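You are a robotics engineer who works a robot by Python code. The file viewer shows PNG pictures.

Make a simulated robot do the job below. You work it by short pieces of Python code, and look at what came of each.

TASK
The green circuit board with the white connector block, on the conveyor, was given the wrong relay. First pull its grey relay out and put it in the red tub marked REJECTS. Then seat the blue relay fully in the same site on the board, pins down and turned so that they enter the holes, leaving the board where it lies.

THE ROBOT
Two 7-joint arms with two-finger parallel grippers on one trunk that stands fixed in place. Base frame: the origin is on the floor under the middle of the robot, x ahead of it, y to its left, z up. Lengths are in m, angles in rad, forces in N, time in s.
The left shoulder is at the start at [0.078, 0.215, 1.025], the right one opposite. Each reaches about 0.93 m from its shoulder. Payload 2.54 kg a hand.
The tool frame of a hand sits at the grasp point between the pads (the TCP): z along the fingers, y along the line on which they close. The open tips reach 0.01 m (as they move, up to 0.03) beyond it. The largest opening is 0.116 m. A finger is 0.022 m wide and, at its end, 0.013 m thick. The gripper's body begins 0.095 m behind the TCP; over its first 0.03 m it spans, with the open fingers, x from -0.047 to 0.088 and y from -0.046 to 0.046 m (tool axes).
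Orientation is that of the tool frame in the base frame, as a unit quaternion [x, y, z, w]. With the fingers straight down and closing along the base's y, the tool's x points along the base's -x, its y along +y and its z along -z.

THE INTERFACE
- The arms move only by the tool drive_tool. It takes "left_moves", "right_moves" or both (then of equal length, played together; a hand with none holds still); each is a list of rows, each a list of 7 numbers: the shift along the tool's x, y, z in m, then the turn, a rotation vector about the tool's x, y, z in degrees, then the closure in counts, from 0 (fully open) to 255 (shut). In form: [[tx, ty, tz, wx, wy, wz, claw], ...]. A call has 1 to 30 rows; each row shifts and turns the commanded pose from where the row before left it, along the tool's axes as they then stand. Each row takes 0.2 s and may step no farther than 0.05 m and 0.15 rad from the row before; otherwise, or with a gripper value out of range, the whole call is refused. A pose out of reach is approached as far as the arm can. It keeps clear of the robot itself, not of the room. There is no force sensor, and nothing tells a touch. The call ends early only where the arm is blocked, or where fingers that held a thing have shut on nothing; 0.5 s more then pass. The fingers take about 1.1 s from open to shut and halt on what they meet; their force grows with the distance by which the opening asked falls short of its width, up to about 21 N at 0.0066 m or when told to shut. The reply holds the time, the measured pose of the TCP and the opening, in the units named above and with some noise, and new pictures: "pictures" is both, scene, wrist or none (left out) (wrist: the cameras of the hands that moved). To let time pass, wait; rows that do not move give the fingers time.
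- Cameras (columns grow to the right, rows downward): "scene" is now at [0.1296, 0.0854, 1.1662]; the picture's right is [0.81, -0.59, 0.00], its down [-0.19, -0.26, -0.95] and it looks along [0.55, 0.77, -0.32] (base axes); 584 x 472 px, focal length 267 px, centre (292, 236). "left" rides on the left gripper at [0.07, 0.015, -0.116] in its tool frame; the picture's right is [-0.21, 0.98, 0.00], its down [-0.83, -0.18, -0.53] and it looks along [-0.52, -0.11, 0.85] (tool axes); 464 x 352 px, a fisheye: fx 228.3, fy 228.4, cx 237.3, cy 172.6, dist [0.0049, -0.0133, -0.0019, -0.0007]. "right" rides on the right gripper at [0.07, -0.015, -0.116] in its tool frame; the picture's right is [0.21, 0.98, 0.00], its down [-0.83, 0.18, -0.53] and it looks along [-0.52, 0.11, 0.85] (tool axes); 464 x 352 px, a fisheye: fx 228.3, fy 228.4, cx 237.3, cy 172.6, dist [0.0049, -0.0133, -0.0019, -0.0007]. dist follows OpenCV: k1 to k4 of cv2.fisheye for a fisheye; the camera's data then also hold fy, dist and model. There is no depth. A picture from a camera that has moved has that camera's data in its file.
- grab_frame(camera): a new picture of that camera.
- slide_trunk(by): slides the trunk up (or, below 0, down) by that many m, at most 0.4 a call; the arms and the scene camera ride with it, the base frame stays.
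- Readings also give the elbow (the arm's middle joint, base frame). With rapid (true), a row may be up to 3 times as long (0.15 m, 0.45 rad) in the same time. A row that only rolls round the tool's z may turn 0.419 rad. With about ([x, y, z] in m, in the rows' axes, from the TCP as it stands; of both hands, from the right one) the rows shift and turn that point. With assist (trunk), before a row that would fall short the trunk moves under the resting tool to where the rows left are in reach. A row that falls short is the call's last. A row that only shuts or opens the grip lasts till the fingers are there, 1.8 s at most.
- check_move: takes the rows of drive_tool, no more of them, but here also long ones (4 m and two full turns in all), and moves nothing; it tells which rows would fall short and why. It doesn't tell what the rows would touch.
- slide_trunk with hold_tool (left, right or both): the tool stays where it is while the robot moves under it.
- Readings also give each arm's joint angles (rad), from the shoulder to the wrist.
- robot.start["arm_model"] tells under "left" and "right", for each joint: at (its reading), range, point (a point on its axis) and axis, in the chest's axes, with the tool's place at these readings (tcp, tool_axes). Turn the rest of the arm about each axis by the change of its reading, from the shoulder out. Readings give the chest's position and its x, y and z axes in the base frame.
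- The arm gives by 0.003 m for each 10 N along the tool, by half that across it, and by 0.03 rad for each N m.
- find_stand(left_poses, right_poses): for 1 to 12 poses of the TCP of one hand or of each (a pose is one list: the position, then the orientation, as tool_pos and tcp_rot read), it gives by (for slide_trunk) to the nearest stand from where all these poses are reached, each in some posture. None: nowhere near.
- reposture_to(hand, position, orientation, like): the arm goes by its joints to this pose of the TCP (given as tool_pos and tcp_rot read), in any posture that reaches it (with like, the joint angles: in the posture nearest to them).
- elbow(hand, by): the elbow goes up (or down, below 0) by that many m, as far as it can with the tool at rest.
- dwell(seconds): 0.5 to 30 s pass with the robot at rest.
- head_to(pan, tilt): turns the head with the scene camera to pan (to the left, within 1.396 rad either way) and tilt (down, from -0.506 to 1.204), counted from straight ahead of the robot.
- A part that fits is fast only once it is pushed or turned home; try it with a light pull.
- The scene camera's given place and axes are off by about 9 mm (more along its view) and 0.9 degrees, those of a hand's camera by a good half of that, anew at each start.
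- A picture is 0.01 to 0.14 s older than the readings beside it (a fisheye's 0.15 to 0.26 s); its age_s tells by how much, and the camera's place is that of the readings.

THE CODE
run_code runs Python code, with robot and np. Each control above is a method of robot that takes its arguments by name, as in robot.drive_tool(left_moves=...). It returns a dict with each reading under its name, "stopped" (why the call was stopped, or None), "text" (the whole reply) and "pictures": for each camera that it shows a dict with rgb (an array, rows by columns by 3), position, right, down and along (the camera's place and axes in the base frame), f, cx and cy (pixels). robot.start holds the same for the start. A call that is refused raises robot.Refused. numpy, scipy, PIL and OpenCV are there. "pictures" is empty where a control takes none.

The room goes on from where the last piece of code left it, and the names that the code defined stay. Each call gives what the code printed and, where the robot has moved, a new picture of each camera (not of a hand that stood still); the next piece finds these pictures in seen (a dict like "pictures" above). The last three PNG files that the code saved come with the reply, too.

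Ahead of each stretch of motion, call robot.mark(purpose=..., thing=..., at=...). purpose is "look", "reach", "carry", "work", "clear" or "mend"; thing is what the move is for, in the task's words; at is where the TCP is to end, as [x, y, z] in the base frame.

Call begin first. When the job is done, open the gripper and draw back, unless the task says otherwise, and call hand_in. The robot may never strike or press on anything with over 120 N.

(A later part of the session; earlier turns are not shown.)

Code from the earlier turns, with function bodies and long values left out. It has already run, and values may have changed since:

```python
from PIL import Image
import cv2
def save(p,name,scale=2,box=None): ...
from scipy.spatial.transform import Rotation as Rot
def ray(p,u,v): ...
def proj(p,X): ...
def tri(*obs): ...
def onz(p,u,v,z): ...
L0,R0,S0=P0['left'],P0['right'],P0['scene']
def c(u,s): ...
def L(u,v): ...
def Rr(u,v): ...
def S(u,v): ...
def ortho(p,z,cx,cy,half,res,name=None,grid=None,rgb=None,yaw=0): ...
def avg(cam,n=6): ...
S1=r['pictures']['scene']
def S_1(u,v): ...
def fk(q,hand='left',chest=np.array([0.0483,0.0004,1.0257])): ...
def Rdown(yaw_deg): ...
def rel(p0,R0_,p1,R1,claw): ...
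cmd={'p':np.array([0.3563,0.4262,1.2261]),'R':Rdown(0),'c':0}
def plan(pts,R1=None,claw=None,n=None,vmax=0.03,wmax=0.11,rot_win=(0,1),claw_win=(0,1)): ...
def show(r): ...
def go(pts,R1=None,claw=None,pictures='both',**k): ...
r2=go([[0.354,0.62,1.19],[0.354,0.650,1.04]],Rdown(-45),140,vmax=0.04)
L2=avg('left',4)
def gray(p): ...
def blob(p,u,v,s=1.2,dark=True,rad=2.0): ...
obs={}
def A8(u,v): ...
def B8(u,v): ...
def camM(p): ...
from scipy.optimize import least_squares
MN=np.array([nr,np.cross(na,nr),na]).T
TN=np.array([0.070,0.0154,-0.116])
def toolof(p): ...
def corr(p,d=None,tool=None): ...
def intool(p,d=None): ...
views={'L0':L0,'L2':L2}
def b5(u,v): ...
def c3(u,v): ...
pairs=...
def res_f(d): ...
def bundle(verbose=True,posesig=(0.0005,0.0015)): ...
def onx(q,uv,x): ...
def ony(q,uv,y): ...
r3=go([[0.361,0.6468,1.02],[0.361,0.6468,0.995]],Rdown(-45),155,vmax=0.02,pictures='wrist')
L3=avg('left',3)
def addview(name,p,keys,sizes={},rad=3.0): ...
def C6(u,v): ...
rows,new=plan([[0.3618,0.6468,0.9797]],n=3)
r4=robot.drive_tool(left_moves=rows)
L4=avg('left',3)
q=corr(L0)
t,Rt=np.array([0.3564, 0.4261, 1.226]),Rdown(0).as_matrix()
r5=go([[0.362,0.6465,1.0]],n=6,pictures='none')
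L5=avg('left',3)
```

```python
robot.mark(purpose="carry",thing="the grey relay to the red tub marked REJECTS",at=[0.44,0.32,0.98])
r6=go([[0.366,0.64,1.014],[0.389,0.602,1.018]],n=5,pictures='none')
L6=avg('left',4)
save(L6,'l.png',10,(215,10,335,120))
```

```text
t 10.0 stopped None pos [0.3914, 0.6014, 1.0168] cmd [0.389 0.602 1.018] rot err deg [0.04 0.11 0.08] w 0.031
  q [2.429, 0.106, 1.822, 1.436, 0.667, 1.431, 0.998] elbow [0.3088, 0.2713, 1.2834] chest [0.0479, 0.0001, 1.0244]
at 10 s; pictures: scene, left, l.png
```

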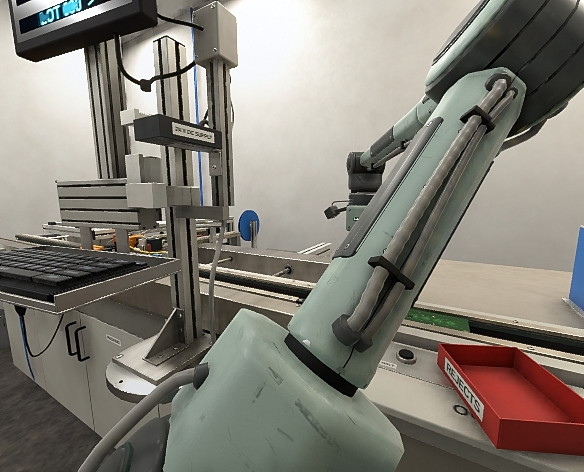

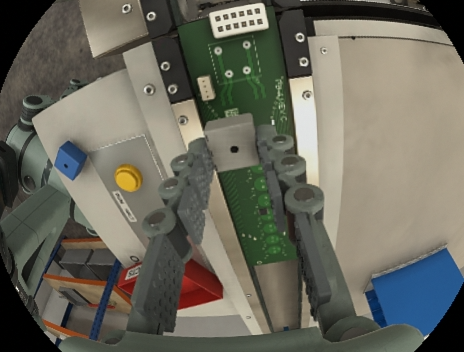

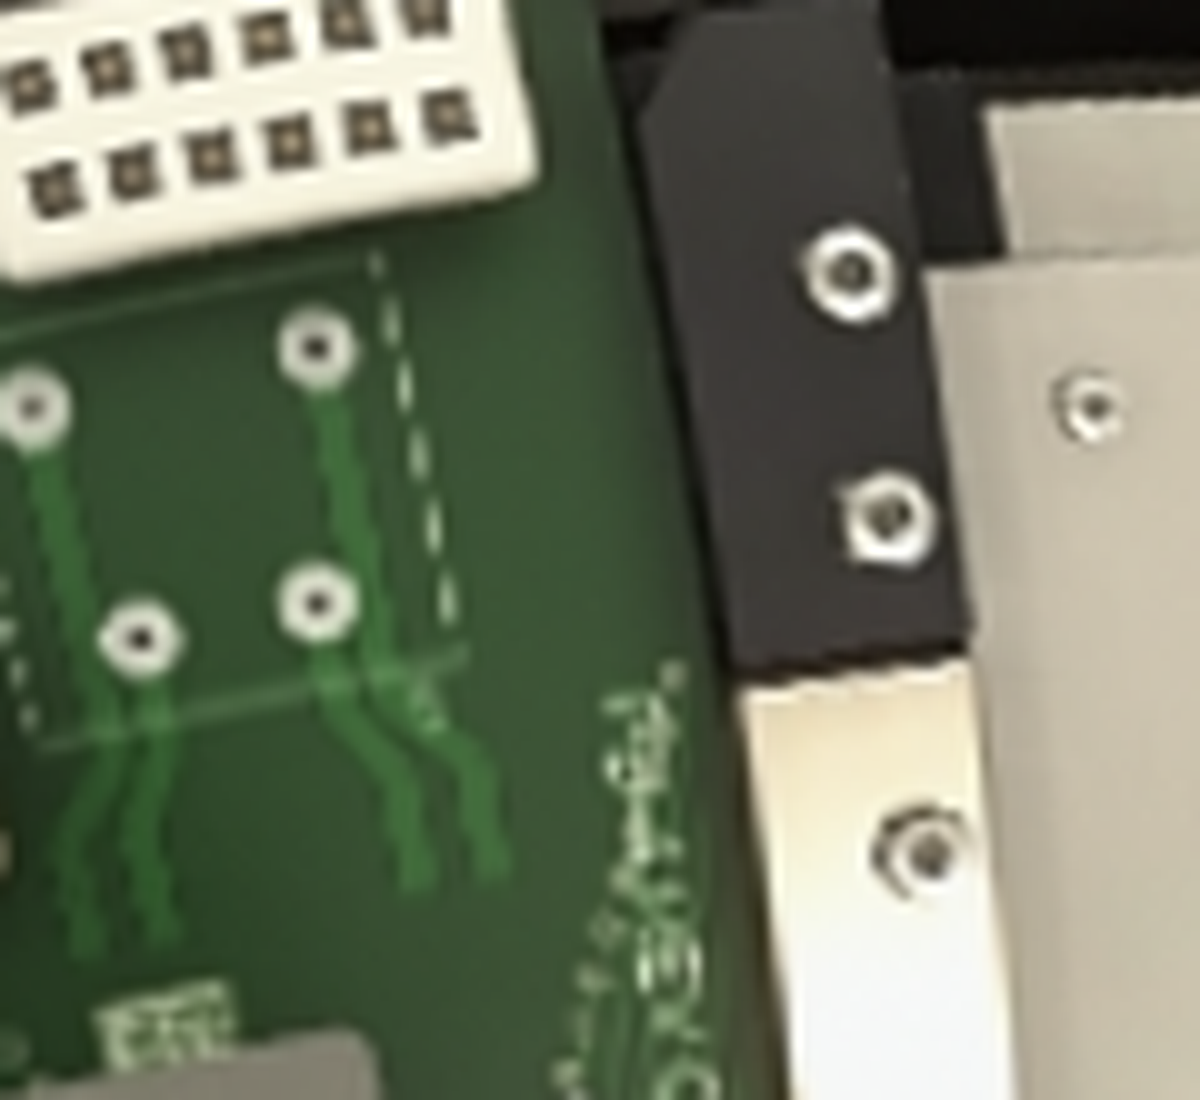

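```python
def tag(p,r):
    p['tcp']=np.array(r['left_tool_pos']); p['quat']=np.array(r['left_tcp_rot']); return p
for p,r_ in ((L0,robot.start),(L2,r2),(L3,r3),(L4,r4),(L5,r5),(L6,r6)):
    tag(p,r_); Rc=Rot.from_matrix(camM(p)@MN.T)
    print((np.array(p['position'])-Rc.apply(TN)-p['tcp']).round(4),np.degrees((Rc*Rot.from_quat(p['quat']).inv()).as_rotvec()).round(2), (fk(r_['left_joint angles'],chest=np.array(r_['chest position']))[0]-p['tcp']).round(4))
def toolof(p): return p['tcp'],Rot.from_quat(p['quat']).as_matrix()
def res_f(d):
    q=intool(L0,d); out=[]
    for a,b in pairs:
        P=[]
        for uv in (a,b):
            o,dd=ray(q,*uv); P.append(o+dd*(-0.053)/dd[0])
        out+= [(P[0][1]+P[1][1])/0.0005,(P[0][2]-P[1][2])/0.0008]
    return out
DC,C,XW=bundle(False)
sz={'grey':0.0018,'blue':0.0013,'ring':0.0007}
addview('L5',L5,['blue','n1','n0','nb1','nb2','f1','f2','fb1','fb2','nw','ring'],sz,rad=3)
addview('L6',L6,['blue','n1','n0','nb1','f1','f2','nw'],sz,rad=3)
DC,C,XW=bundle()
```

```text
[ 0.0008 -0.0002 -0.0013] [-0.12 -0.01  0.11] [ 0.0011 -0.0007  0.0001]
[0.0009 0.0019 0.0002] [ 0.08 -0.1  -0.12] [0.0005 0.0005 0.0006]
[-0.      0.0013 -0.0003] [ 0.07 -0.01 -0.03] [0.0004 0.0008 0.0003]
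[0.0006 0.0024 0.0018] [ 0.07 -0.01  0.13] [-0.      0.0011 -0.0011]
[-0.0008  0.0012 -0.0016] [ 0.08 -0.04  0.12] [-0.0003  0.0003 -0.0012]
[-0.0007  0.0002  0.0006] [ 0.09 -0.02  0.12] [-0.0005 -0.0005  0.0003]
blue [ 72.7 210.8] [ 72.1 211.7]
n1 [162.1 135.7] [161.9 136.2]
n0 [147.2 155.4] [146.9 155.9]
nb1 [143.4  84. ] [143.1  84.1]
nb2 [135.5  59.1] [135.1  58.9]
f1 [296.8 107.1] [298.2 107.4]
f2 [299.4 131. ] [300.7 131.8]
fb1 [288.8  49. ] [290.2  48.8]
fb2 [283.7  21.5] [285.1  20.9]
nw [116.8  71.3] [116.1  70.9]
ring [224.9 197.3] [226.2 198.4]
blue [ 64.1 164. ] [ 65.2 165.3]
n1 [162.1  64.7] [164.8  65.7]
n0 [145.4  88.6] [147.8  90.1]
nb1 [147.8  14.7] [150.3  15.6]
f1 [296.9  34.7] [299.3  36.4]
f2 [300.9  59.1] [303.1  61.2]
nw [123.1   7.1] [125.2   7.8]
mount [-0.0025  0.001  -0.0001] [ 0.03 -0.49  0.2 ] rms 0.21662478832002763
[[ 0.3 -0.   0.1 -0.  -0.4  0.2]
 [ 0.3 -0.   0.3  0.3 -0.6 -0.9]
 [-0.  -0.3  0.3  0.4 -0.7 -1.3]
 [ 0.4  0.8  0.  -1.3  1.4  1.4]
 [-0.  -0.4 -1.5 -0.2 -0.2  0.1]
 [-1.9  0.1  0.2  0.7  0.3  0.2]]
grey [0.3589 0.6483 0.9706]
blue [0.2492 0.4747 0.9606]
n1 [0.3151 0.6181 0.9593]
n0 [0.3105 0.5931 0.9566]
nb1 [0.2851 0.6483 0.9598]
nb2 [0.2715 0.6621 0.9598]
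f1 [0.3882 0.6909 0.9594]
f2 [0.4017 0.6771 0.9594]
fb1 [0.3586 0.7211 0.9598]
fb2 [0.345  0.7348 0.9598]
nw [0.2592 0.646  0.9552]
qr [0.3808 0.6074 0.9502]
cream [0.3507 0.6175 0.9584]
bc [0.3057 0.649  0.9517]
ring [0.3903 0.5866 0.9508]
g1 [0.3369 0.6478 0.9689]
g3 [0.3797 0.6475 0.9692]
g4 [0.358  0.6257 0.9691]
creamc [0.3603 0.6148 0.9597]
at 10 s; pictures: none, as the robot has not moved
```

```python
def tag(p,r):
    Rc=Rot.from_matrix(camM(p)@MN.T); Rq=Rot.from_quat(r['left_tcp_rot'])
    tf,Rf,_=fk(r['left_joint angles'],chest=np.array(r['chest position']))
    p['tcp']=(np.array(r['left_tool_pos'])+np.array(p['position'])-Rc.apply(TN)+tf)/3
    p['quat']=Rot.concatenate([Rc,Rq]).mean().as_quat(); return p
for p,r_ in ((L0,robot.start),(L2,r2),(L3,r3),(L4,r4),(L5,r5),(L6,r6)): tag(p,r_)
DC,C,XW=bundle()
def ringc(p,u,v,rad):
    G=gray(p); k=8; x0,y0=int(round(u))-10,int(round(v))-10
    G=cv2.resize(np.asarray(p['rgb'],float)[y0:y0+21,x0:x0+21,0],None,fx=k,fy=k,interpolation=cv2.INTER_CUBIC)
    yy,xx=np.mgrid[:G.shape[0],:G.shape[1]]; U=(xx+0.5)/k-0.5+x0; V=(yy+0.5)/k-0.5+y0
    for _ in range(3):
        d=np.hypot(U-u,V-v); lo=np.median(G[(d>rad*1.4)&(d<rad*1.8)]); hi=np.percentile(G[d<rad],75)
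        m=((G>(lo+hi)/2)&(d<rad*1.4))|(d<rad*0.6); u,v=U[m].mean(),V[m].mean()
    return u,v
hs=[ringc(L6,215+c(u,10),10+c(v,10),4) for u,v in ((31,405),(317,347),(141,638),(318,602))]
zb=XW['qr'][2]
H=np.array([onz(C['L6'],*h,zb) for h in hs]); print(H.round(4))
Rs=Rdown(-45).as_matrix(); gc=(XW['g1']+XW['g3'])/2
print('holes in tool axes from grey centre',((H-gc)@Rs*1000).round(2))
for k in ('grey','g1','g3','g4'): print(k,((XW[k]-gc)@Rs*1000).round(2))
ims=[ortho(C[v],XW['blue'][2]-0.001,*XW['blue'][:2],0.03,0.00015) for v in ('L0','L2','L3','L4','L5','L6')]
Image.fromarray(np.vstack([np.hstack(ims[:3]),np.hstack(ims[3:])])).save('o.png')
ortho(C['L6'],zb,*gc[:2],0.04,0.0001,'o2.png',yaw=np.radians(-45))
```

```text
mount [-0.0034  0.0008  0.    ] [-0.05 -0.42  0.17] rms 0.214798170402323
[[ 0.2  0.   0.2  0.4 -0.3  0.1]
 [-0.1 -0.3  0.2  0.1 -0.2  0.1]
 [-0.1 -0.4  0.3  0.3 -0.7 -0.8]
 [ 0.3  0.3 -0.2 -1.3  1.3  1. ]
 [ 0.5 -0.2 -0.6 -0.2 -0.2 -0.2]
 [-1.3  0.6 -0.1  1.   0.  -0.4]]
grey [0.3597 0.6484 0.9701]
blue [0.25   0.4746 0.9599]
n1 [0.3158 0.6181 0.9588]
n0 [0.3112 0.5931 0.956 ]
nb1 [0.2857 0.6483 0.9593]
nb2 [0.272  0.6622 0.9593]
f1 [0.389  0.6911 0.9589]
f2 [0.4026 0.6773 0.9589]
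fb1 [0.3593 0.7214 0.9593]
fb2 [0.3457 0.7352 0.9593]
nw [0.2598 0.6461 0.9548]
qr [0.3817 0.6075 0.9497]
cream [0.3515 0.6176 0.958 ]
bc [0.3064 0.649  0.9513]
ring [0.3913 0.5866 0.95  ]
g1 [0.3376 0.6478 0.9684]
g3 [0.3805 0.6476 0.9687]
g4 [0.3588 0.6257 0.9687]
creamc [0.3611 0.6149 0.9592]
[[0.345  0.6473 0.9497]
 [0.361  0.6629 0.9497]
 [0.362  0.6359 0.9497]
 [0.3722 0.6458 0.9497]]
holes in tool axes from grey centre [[  9.62 -10.27  18.86]
 [  9.4   12.1   18.86]
 [-10.48  -6.32  18.86]
 [-10.59   7.93  18.86]]
grey [-0.01  0.91 -1.58]
g1 [ 15.25 -15.11   0.14]
g3 [-15.25  15.11  -0.14]
g4 [-15.37 -15.76  -0.12]
at 10 s; pictures: o.png, o2.png
```

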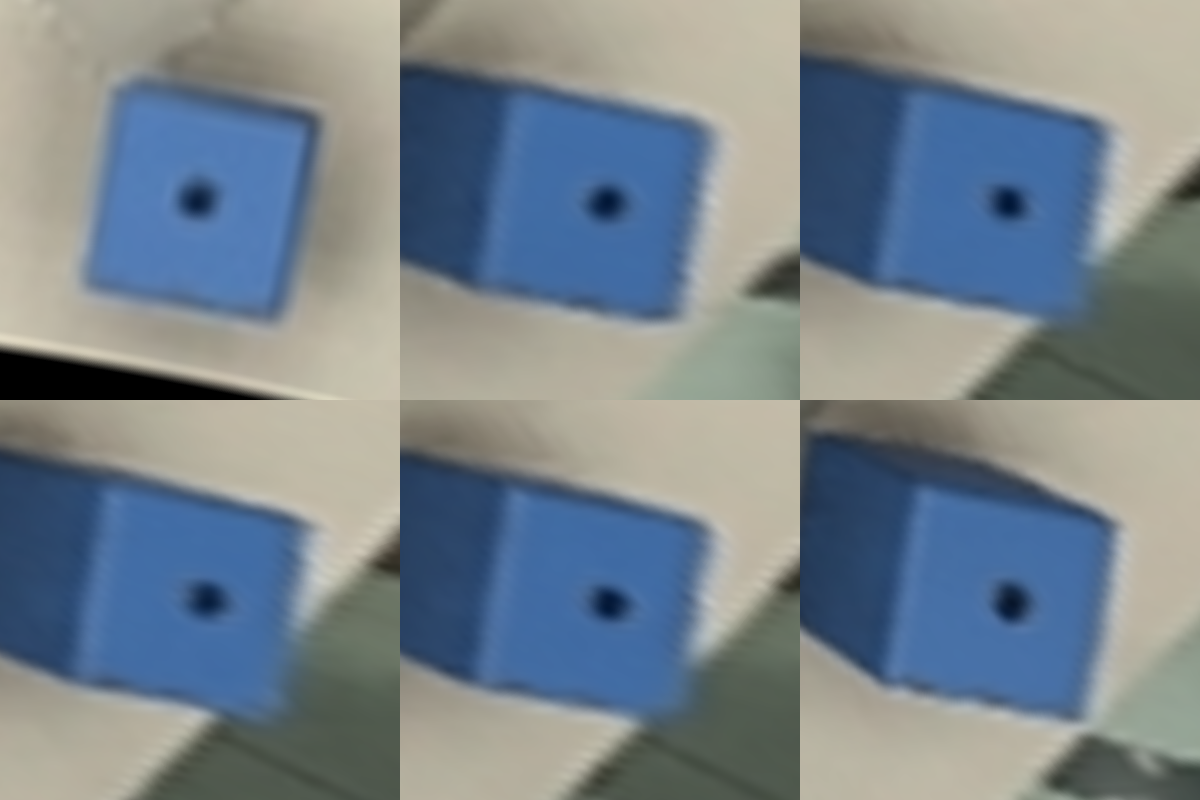

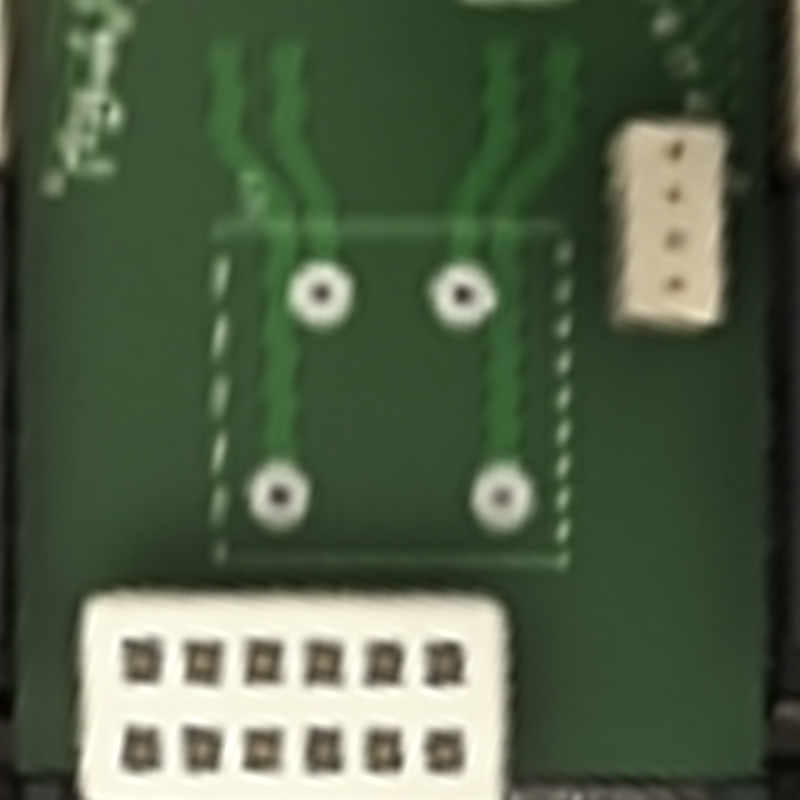

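```python
def planeview(p,o,ex,ey,w,h,res,gain=None):
    nx,ny=int(w/res),int(h/res)
    a,b=np.meshgrid((np.arange(nx)-nx/2+.5)*res,(np.arange(ny)-ny/2+.5)*res)
    X=np.array(o)+a.reshape(-1,1)*np.array(ex)+b.reshape(-1,1)*np.array(ey)
    uv=proj(p,X).astype(np.float32)
    im=cv2.remap(np.asarray(p['rgb'],np.float32),uv[:,0].reshape(ny,nx),uv[:,1].reshape(ny,nx),cv2.INTER_CUBIC)
    return im
Rb=Rdown(-98.5).as_matrix(); bc=XW['blue']-[0,0,0.0015]
ims=[planeview(C[v],bc+Rb[:,0]*0.010+[0,0,-0.02],Rb[:,1],[0,0,-1],0.05,0.04,0.000125) for v in ('L2','L3','L4','L5','L6')]
ims.append(np.mean(ims[1:4],0))
ims=[np.clip((i-80)*2,0,255).astype(np.uint8) for i in ims]
Image.fromarray(np.vstack([np.hstack(ims[:3]),np.hstack(ims[3:])])).save('o.png')
```

```text
at 10 s; pictures: o.png
```

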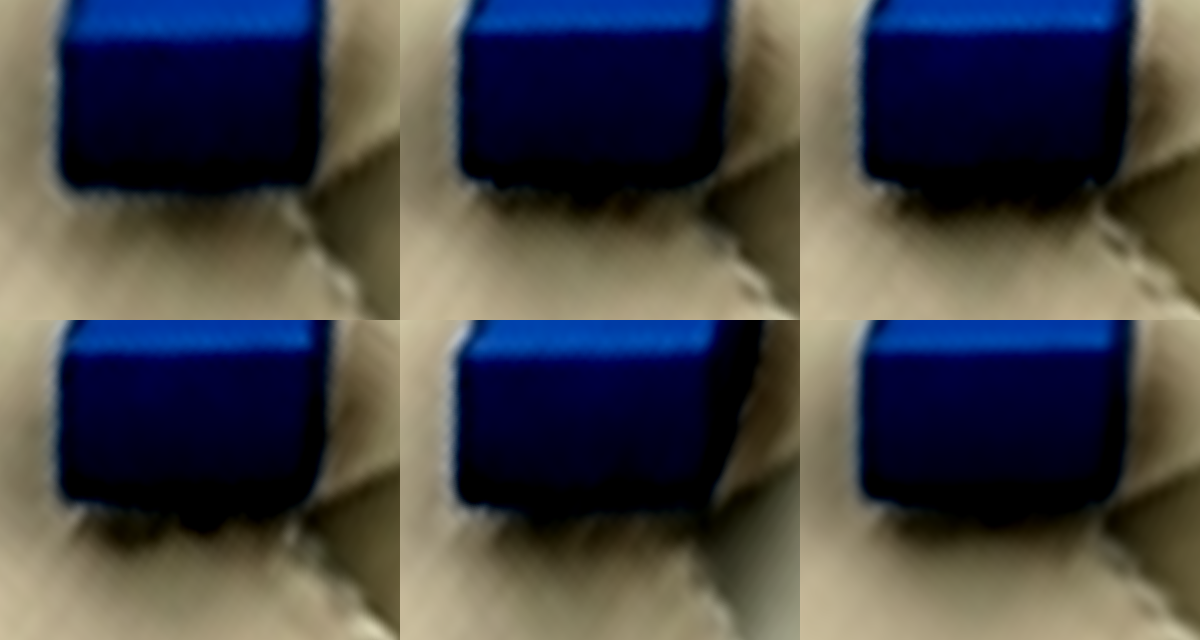

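```python
# shelf height by matching rectified views of the sticker
for v in ('L6','L5'):
    best=[]
    for z in np.arange(0.92,0.945,0.001):
        a=ortho(C['L0'],z,0.322,0.44,0.018,0.0005).astype(float).mean(2); b=ortho(C[v],z,0.322,0.44,0.018,0.0005).astype(float).mean(2)
        f=lambda i: cv2.GaussianBlur(i,(0,0),3)-cv2.GaussianBlur(i,(0,0),9)
        best.append((round(np.corrcoef(f(a).ravel(),f(b).ravel())[0,1],2),round(z,3)))
    print(v,sorted(best)[-3:])
T=np.array([onz(C['L0'],*c3(*uv),0.968) for uv in ((461,325),(699,335),(676,511),(463,483))]); print(T.round(3),T.mean(0))
print(tri((C['L0'],*c3(676,511)),(C['L2'],*c3(683,898))))
print(tri((S0,c(704,2),c(631,2)),(C['L0'],*c3(461,325))),tri((S0,c(700,2),c(675,2)),(C['L0'],*c3(480,309))))
rows=[rel(cmd['p'],cmd['R'],[0.437,0.32,1.03],Rdown(-55),215),[0,0,0.06,0,0,0,215]]
print(robot.check_move(left_moves=rows)['text'])
```

```text
L6 [(np.float64(0.46), np.float64(0.939)), (np.float64(0.68), np.float64(0.937)), (np.float64(0.69), np.float64(0.938))]
L5 [(np.float64(0.5), np.float64(0.936)), (np.float64(0.53), np.float64(0.938)), (np.float64(0.69), np.float64(0.937))]
[[0.362 0.277 0.968]
 [0.403 0.41  0.968]
 [0.514 0.369 0.968]
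 [0.462 0.237 0.968]] [0.4353158 0.3234585 0.968    ]
(array([0.5123, 0.3699, 0.9713]), [0.0, 0.0])
(array([0.3618, 0.275 , 0.9619]), [0.0013, 0.0013]) (array([0.3622, 0.2758, 0.9271]), [0.001, 0.001])
left hand would fall short: row 1, 2 (row 1: the arm would meet the robot's body; short by 0.024 m and 0.017 rad; another posture of the arm reaches the last pose; with assist the robot looks for a place from which the rows are in reach)
at 10 s; pictures: scene
```

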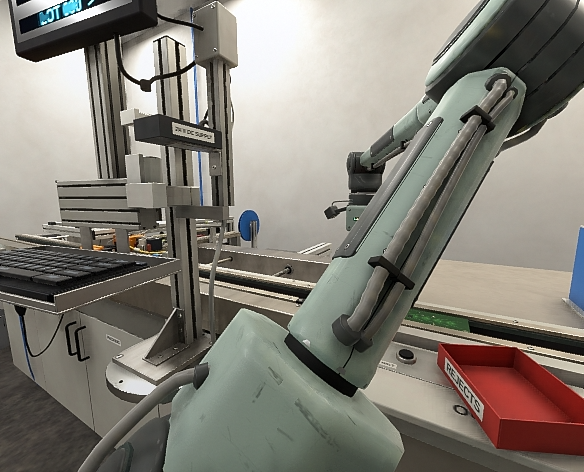

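```python
for xy in ((0.443,0.345),(0.447,0.355),(0.45,0.362)):
  for yaw in (-45,-98.5):
    rows,new=plan([[0.41,0.5,1.04],[*xy,1.05],[*xy,1.02]],Rdown(yaw),vmax=0.04)
    rows+= [[0,0,0.02,0,0,0,215]]*2
    print(xy,yaw,len(rows),robot.check_move(left_moves=rows)['text'])
```

```text
(0.443, 0.345) -45 13 every row is in reach
(0.443, 0.345) -98.5 15 every row is in reach
(0.447, 0.355) -45 12 every row is in reach
(0.447, 0.355) -98.5 15 every row is in reach
(0.45, 0.362) -45 12 every row is in reach
(0.45, 0.362) -98.5 15 every row is in reach
at 10 s; pictures: scene
```

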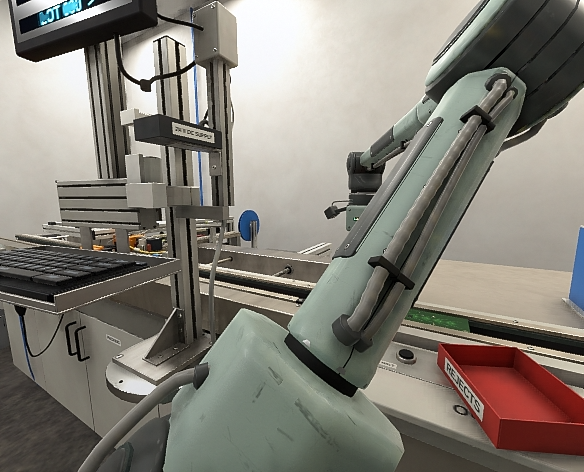

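```python
robot.mark(purpose="carry",thing="the grey relay to the red tub marked REJECTS",at=[0.445,0.348,0.98])
r7=go([[0.41,0.5,1.05],[0.445,0.348,1.07],[0.445,0.348,1.02]],Rdown(-98.5),vmax=0.04,pictures='scene')
L7=tag(avg('left',3),r7); S7=avg('scene',4); R7=avg('right',4)
save(L7,'l.png',3)
u,v=proj(S7,[0.445,0.348,0.985])[0]; print(u,v); save(S7,'s.png',14,(int(u)-35,int(v)-30,int(u)+35,int(v)+30))
u,v=proj(R7,[0.445,0.348,0.985])[0]; print(u,v); save(R7,'r.png',10,(int(u)-45,int(v)-45,int(u)+45,int(v)+45))
```

```text
t 11.9 stopped stopped in row 6 (left hand): the held thing left the tool; the commanded pose is now the measured one pos [0.4069, 0.5142, 1.0387] cmd [0.445 0.348 1.02 ] rot err deg [ 0.18  0.15 35.57] w 0.0177
  q [2.751, 0.014, 2.192, 1.602, 0.314, 1.306, 1.044] elbow [0.2238, 0.2373, 1.3429] chest [0.0477, -0.0002, 1.0245]
493.3964404318076 345.6141809142316
406.0982353862426 171.84406182794476
at 12 s; pictures: scene, left, l.png, s.png, r.png
```

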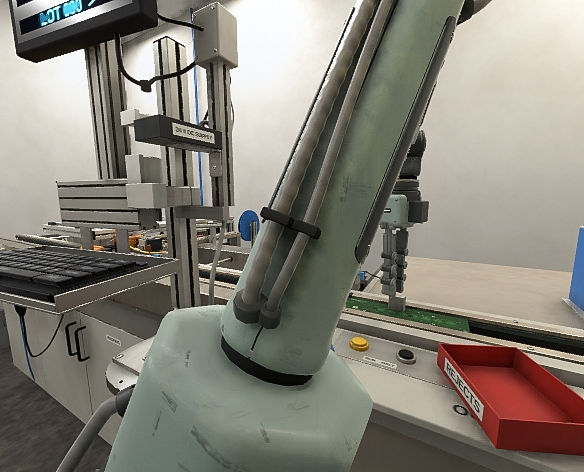

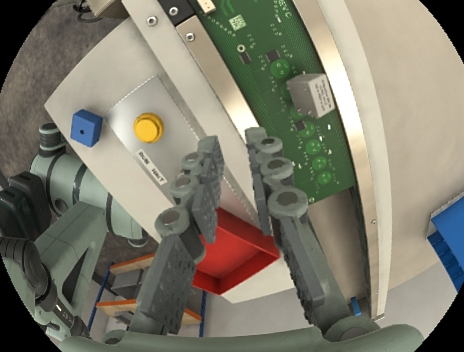

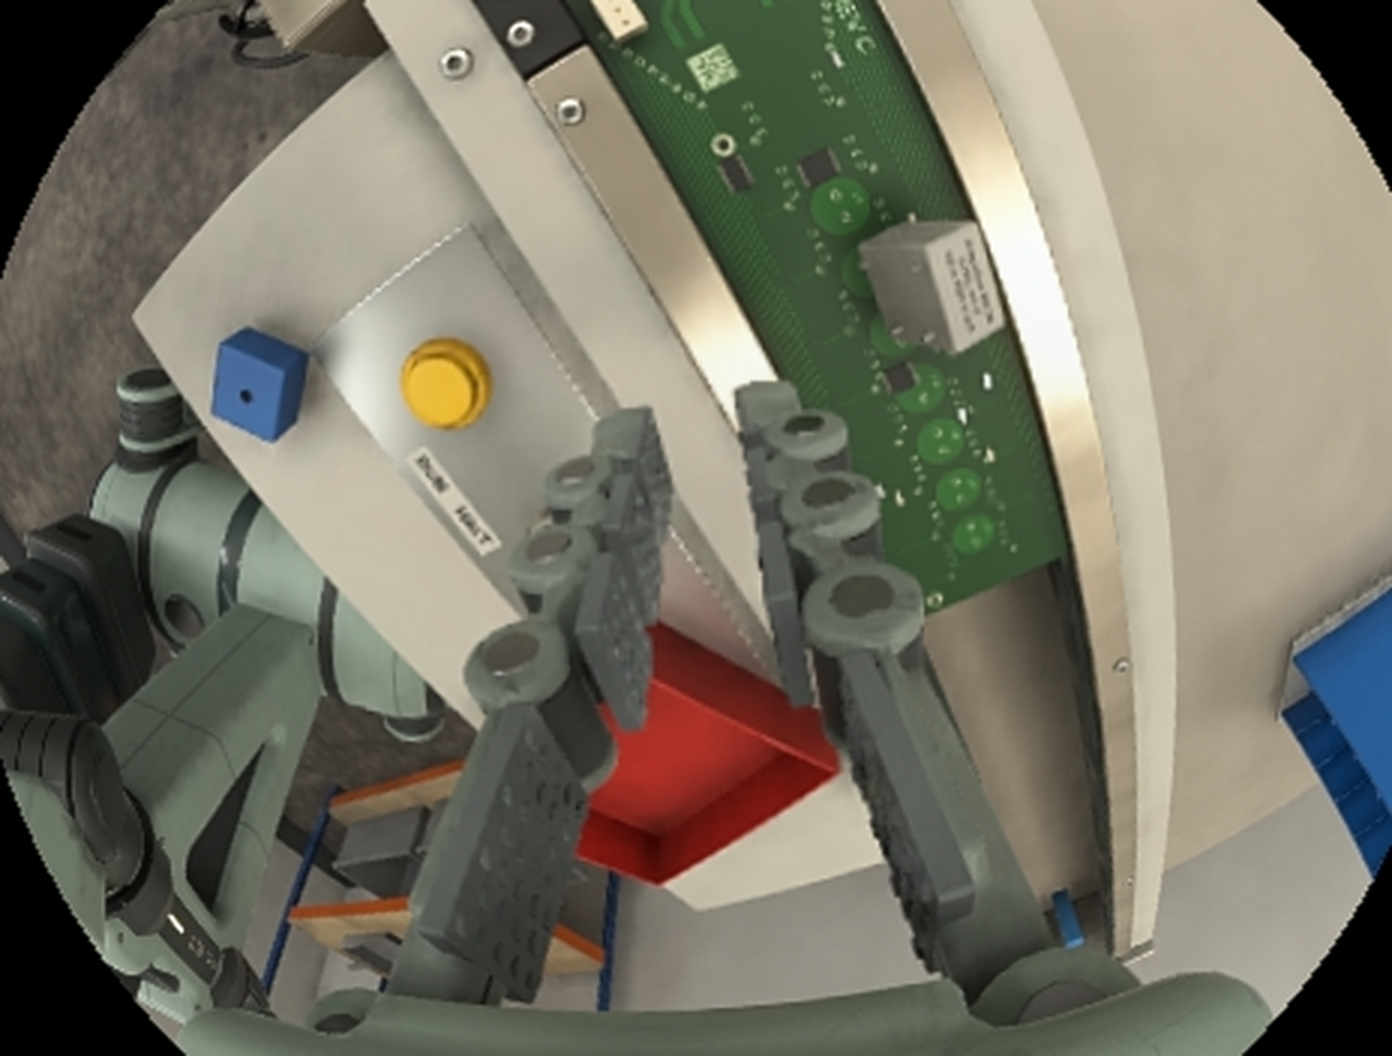

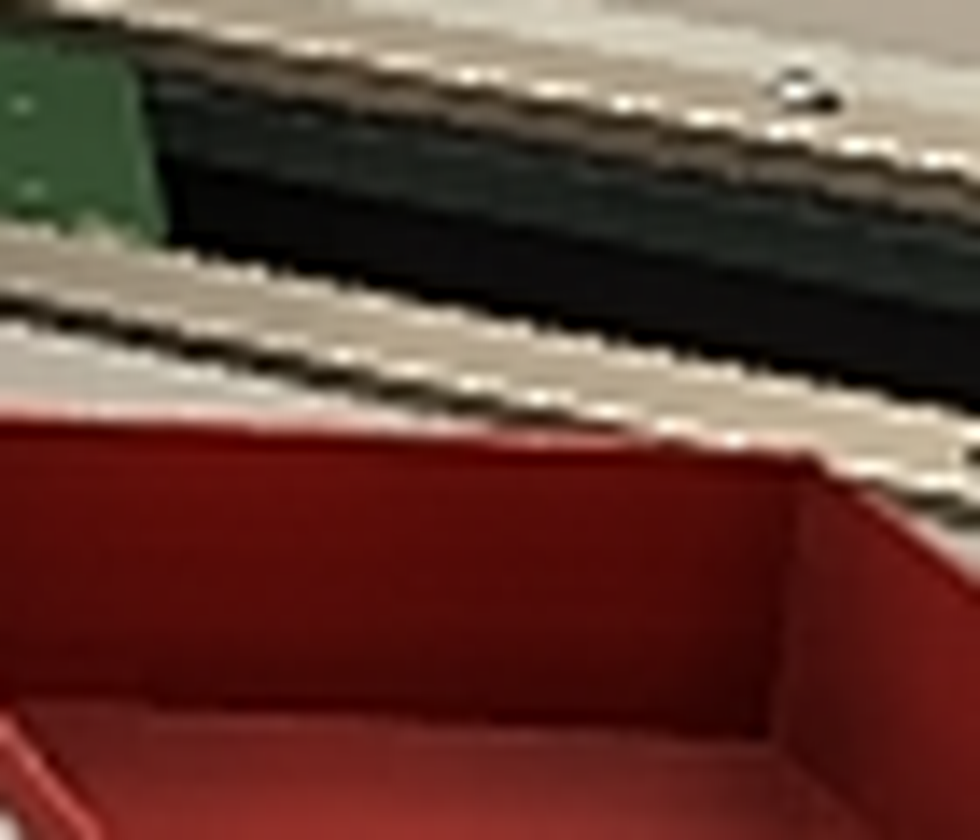

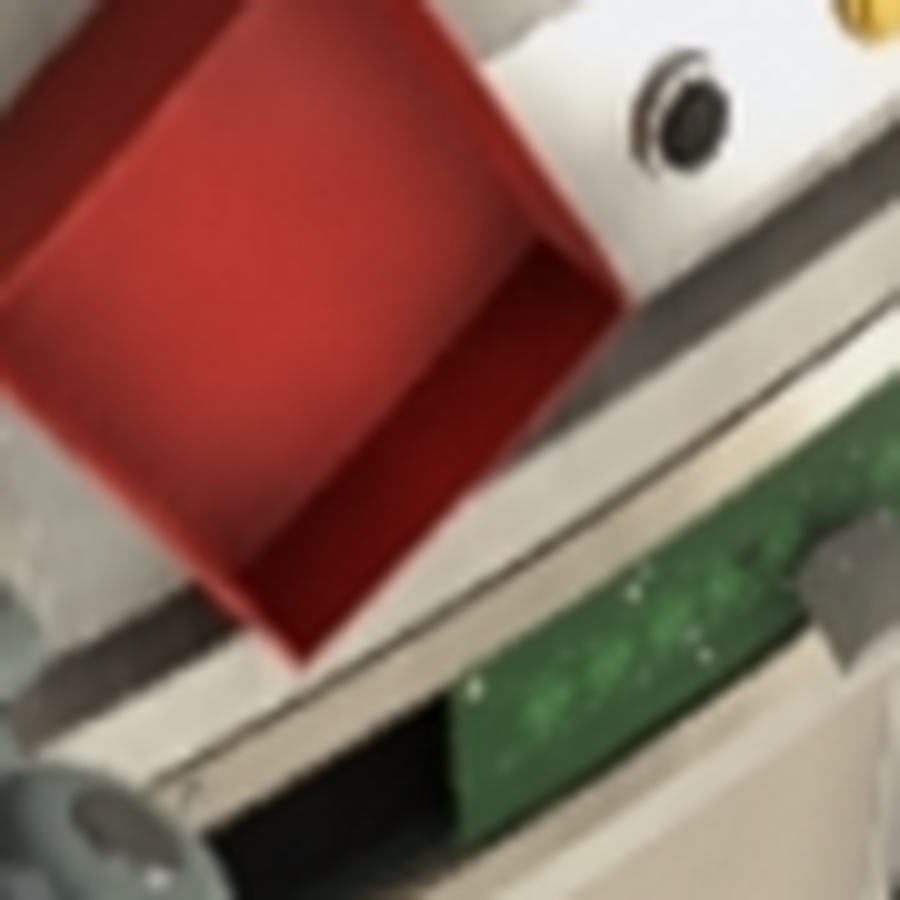

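```python
print(r7['text'])
cmd.update(p=np.array(r7['left_tool_pos']),R=Rot.from_quat(r7['left_tcp_rot']),c=215)
def go(pts,R1=None,claw=None,pictures='none',extra=None,**k):
    rows,new=plan(pts,R1,claw,**k)
    if extra is not None: rows=rows+[[0,0,0,0,0,0,e] for e in extra]; new['c']=extra[-1]
    r=robot.drive_tool(left_moves=rows,pictures=pictures)
    cmd.update(new)
    if r['stopped']: cmd.update(p=np.array(r['left_tool_pos']),R=Rot.from_quat(r['left_tcp_rot']))
    show(r); return r
addview('L7',L7,['blue','n0'],sz,rad=4)
print('ring pred',proj(corr(L7),XW['ring']),blob(L7,*c3(722,145),0.9),'qr',proj(corr(L7),XW['qr']),c3(713,68))
for p in (L4,L5,L6): print(blob(p,234,149,2.8))
save(L7,'l.png',14,(270,58,350,132))
save(S7,'s.png',16,(372,280,427,325))
```

```text
time: 11.9
left_tool_pos: [0.4069, 0.5142, 1.0387]
left_tcp_rot: [0.522, 0.853, 0.0, -0.002]
left_grip_width: 0.0177
left_joint angles: [2.751, 0.014, 2.192, 1.602, 0.314, 1.306, 1.044]
left_elbow: [0.2238, 0.2373, 1.3429]
right_tool_pos: [0.4074, 0.0176, 1.157]
right_tcp_rot: [0.0, 1.0, 0.0, 0.001]
right_grip_width: 0.1162
right_joint angles: [2.276, 0.253, -1.379, 1.438, -0.89, 1.965, -1.747]
right_elbow: [0.3371, -0.2851, 1.2496]
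left joints allow a turn about the tool's z of: [4.363, -2.443]
trunk travel left (down, up): [-0.262, 0.027]
chest position: [0.0477, -0.0002, 1.0245]
chest axes: [[1.0, 0.0001, 0.0002], [-0.0001, 1.0, 0.0003], [-0.0002, -0.0003, 1.0]]
head pan, tilt: [1.299, 0.152]
stopped in row 6 (left hand): the held thing left the tool; the commanded pose is now the measured one
blue [ 83.3 127.6] [ 81.3 131.1]
n0 [149.2  14.6] [150.3  18.4]
ring pred [[238.88938593  36.82021418]] (240.8125, 47.9375) qr [[234.053397    11.92246912]] (237.33333333333334, 22.333333333333332)
(233.9375, 148.8125)
(234.0625, 148.9375)
(233.9375, 148.9375)
at 12 s; pictures: l.png, s.png
```

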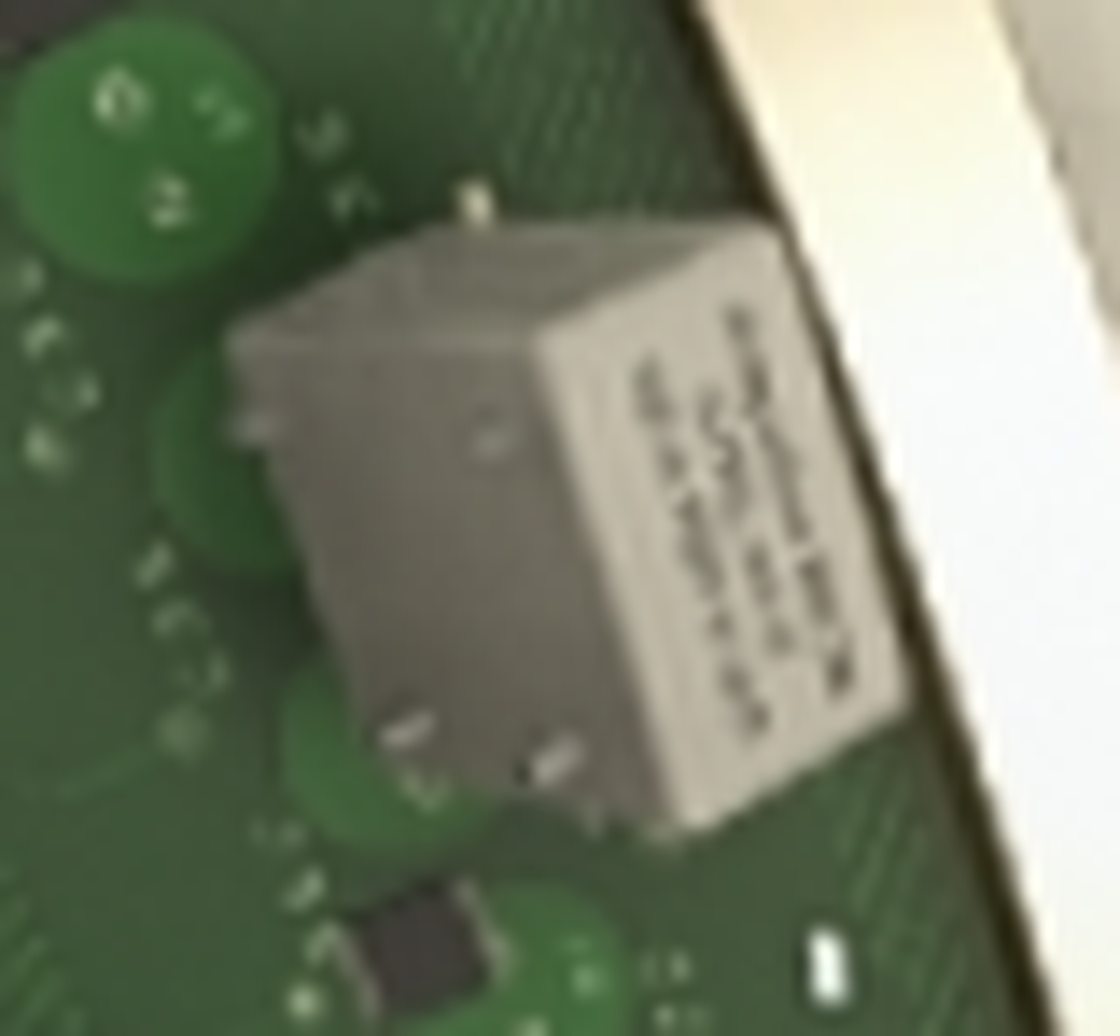

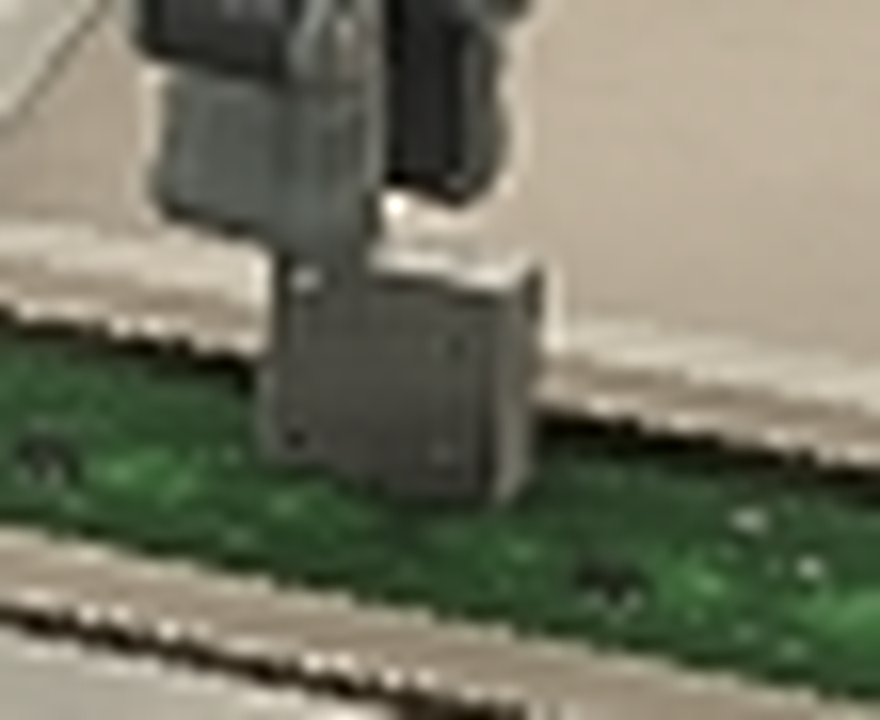

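```python
import time
def camtool(p):
    Rc=Rot.from_matrix(camM(p)@MN.T); return np.array(p['position'])-Rc.apply(TN),Rc
print(camtool(L7)[0],camtool(L7)[1].as_quat(),camtool(seen['left'])[0])
time.sleep(0.6)
L7b=avg('left',3); print(camtool(L7b)[0],camtool(L7b)[1].as_quat())
for p in (L7,seen['left'],L7b): print(blob(p,151.3,20.3,1.2,rad=4),blob(p,240.8,47.9,0.9,rad=3),blob(p,81.3,131.1,1.2,rad=4))
save(L7b,'l.png',3)
```

```text
[0.40752093 0.51558718 1.03820645] [ 5.22046746e-01  8.52911002e-01  7.99666642e-04 -3.06227526e-03] [0.40752093 0.51558718 1.03820645]
[0.40752093 0.51558718 1.03820645] [ 5.22046746e-01  8.52911002e-01  7.99666642e-04 -3.06227526e-03]
(150.4375, 19.9375) (240.8125, 47.9375) (81.3125, 131.4375)
(150.4375, 19.9375) (240.8125, 47.9375) (81.3125, 131.4375)
(150.4375, 19.9375) (240.8125, 47.9375) (81.4375, 131.4375)
at 12 s; pictures: l.png
```

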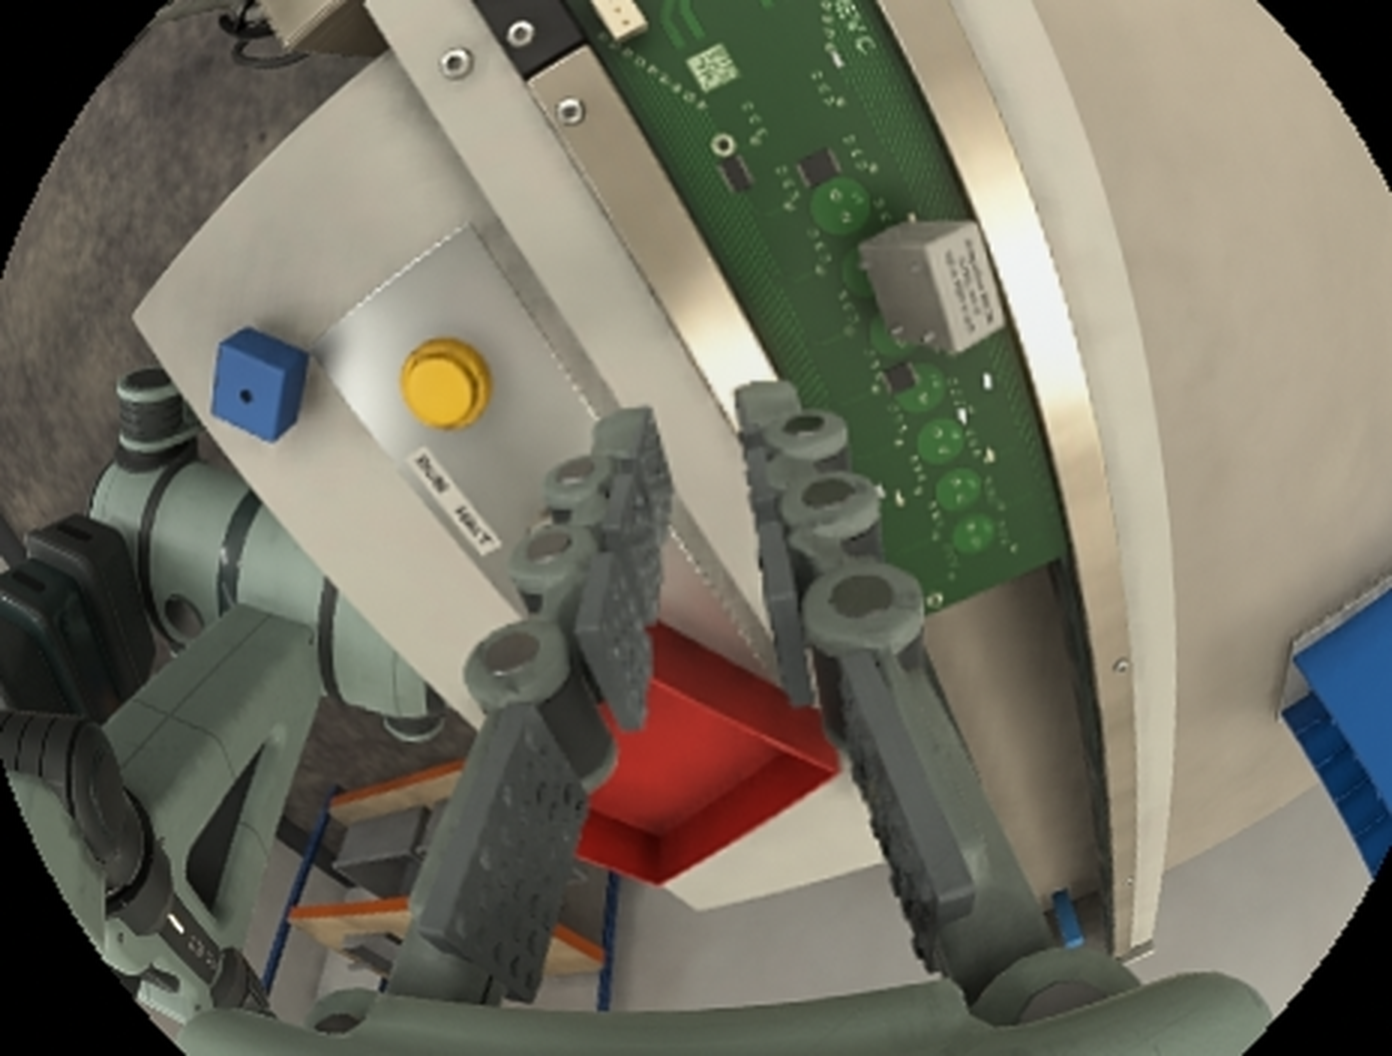

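```python
for k in obs: obs[k].pop('L7',None)
views.pop('L7')
obs['n2']={'L0':blob(L0,*c3(1007,154),0.8,rad=1.2),'L6':blob(L6,172,89,1.3)}
obs['n3']={'L0':blob(L0,*c3(981,189),0.8,rad=1.2),'L6':blob(L6,183.5,120,1.3)}
obs['f3']={'L0':blob(L0,*c3(1092,293),0.8,rad=1.2),'L6':blob(L6,307.5,95,1.3),'L4':blob(L4,*C6(1027,617),1.5)}
obs['f4']={'L0':blob(L0,*c3(818,611),0.8,rad=1.2),'L2':blob(L2,*c3(907,865),0.8,rad=1.5)}
obs['tubB']={'L0':c3(676,511),'L2':c3(683,898)}
DC,C,XW=bundle(False)
def pnp(p,pts,sig=(0.005,0.01),verbose=True):
    t,Rt=toolof(p); X=np.array([a for a,b in pts]); U=np.array([b for a,b in pts])
    cam=lambda e: corr(p,DC,(t+e[:3],Rot.from_rotvec(e[3:]).as_matrix()@Rt))
    f=lambda e: np.r_[((proj(cam(e),X)-U)/0.3).ravel(),e[:3]/sig[0],e[3:]/sig[1]]
    s=least_squares(f,np.zeros(6),x_scale=0.001,loss='soft_l1',f_scale=2); e=s.x
    if verbose: print('pnp mm',(e[:3]*1000).round(2),'deg',np.degrees(e[3:]).round(2),'res',np.linalg.norm(proj(cam(e),X)-U,axis=1).round(1))
    return cam(e),t+e[:3],Rot.from_rotvec(e[3:]).as_matrix()@Rt
pts=[(XW['n0'],blob(L7,151,20,1.2)),(XW['blue'],blob(L7,81.3,131.4,1.2)),(XW['n2'],blob(L7,*c3(520,33),1.2)),(XW['n3'],blob(L7,*c3(570,110),1.2)),(XW['f4'],blob(L7,*c3(1121,665),0.8)),(XW['tubB'],c3(839,771))]
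C7,t7,Rt7=pnp(L7,pts)
print('ring',onz(C7,240.8,47.9,XW['ring'][2])-XW['ring'],'qr',onz(C7,*c3(713,68),XW['qr'][2])-XW['qr'])
def D14(u,v): return (270+c(u,14),58+c(v,14))
for z in (0.980,0.982):
    top=np.array([onz(C7,*D14(*uv),z) for uv in ((533,337),(772,222),(908,708),(678,838))]); print(z,top.round(4),top.mean(0),np.linalg.norm(top-np.roll(top,1,0),axis=1), np.degrees(np.arctan2(*(top[3]+top[2]-top[0]-top[1])[[1,0]])))
print('bottom',[onz(C7,*D14(*uv),0.9505).round(4) for uv in ((226,335),(440,222))])
ims=[ortho(p,0.9497,0.46,0.54,0.11,0.0004,yaw=np.radians(-45)) for p in (C['L3'],C7)]
Image.fromarray(np.hstack(ims)).save('o.png')
```

```text
pnp mm [-0.74  8.92 -4.41] deg [-0.37  0.31  2.12] res [0.3 0.3 0.2 0.2 0.4 1. ]
ring [ 0.00050371 -0.00099966  0.        ] qr [ 0.00091511 -0.00122849  0.        ]
0.98 [[0.4461 0.5788 0.98  ]
 [0.4565 0.59   0.98  ]
 [0.476  0.5672 0.98  ]
 [0.4659 0.5548 0.98  ]] [0.46113262 0.57268966 0.98      ] [0.03104113 0.01528996 0.0300091  0.01599659] -50.03294468691359
0.982 [[0.4455 0.5789 0.982 ]
 [0.4557 0.59   0.982 ]
 [0.475  0.5675 0.982 ]
 [0.465  0.5552 0.982 ]] [0.46027711 0.57289843 0.982     ] [0.0306757  0.01510996 0.02965583 0.01580828] -50.032944686913766
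bottom [array([0.4373, 0.5698, 0.9505]), array([0.4477, 0.5815, 0.9505])]
at 12 s; pictures: o.png
```

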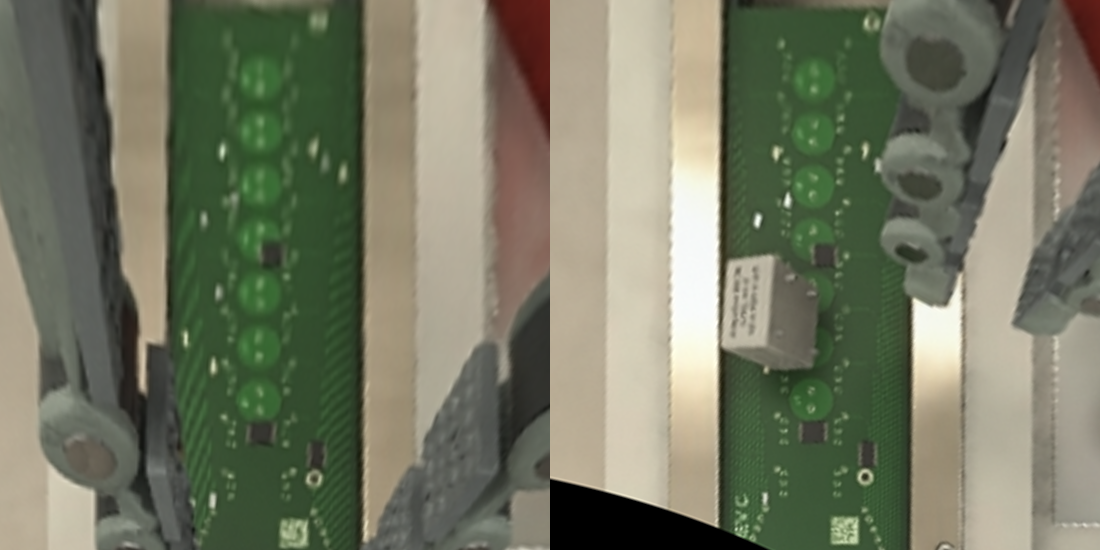

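```python
robot.mark(purpose="mend",thing="the grey relay that fell on the board",at=[0.456,0.567,0.99])
r8=robot.dwell(seconds=0.5); show(r8)
L8=tag(avg('left',3),r8); S8=avg('scene',3)
pts=[(XW[k],blob(L8,*proj(corr(L8),XW[k])[0],s,rad=3)) for k,s in (('n0',1.2),('blue',1.2),('n2',1.2),('n3',1.2),('f4',0.8),('ring',0.9))]
C8,t8,Rt8=pnp(L8,pts)
save(L8,'l.png',14,(270,52,350,126))
save(S8,'s.png',16,(372,280,427,325))
```

```text
t 12.4 stopped None pos [0.4071, 0.5146, 1.0383] cmd [0.4069 0.5142 1.0387] rot err deg [-0.1   0.06  0.  ] w 0.0177
  q [2.751, 0.016, 2.192, 1.6, 0.314, 1.307, 1.044] elbow [0.2202, 0.2354, 1.3459] chest [0.0478, -0.0, 1.0245]
pnp mm [ 0.22 -0.74 -1.1 ] deg [-0.98  0.08  0.1 ] res [0.4 0.1 4.4 0.4 0.2 0.8]
at 12 s; pictures: scene, l.png, s.png
```

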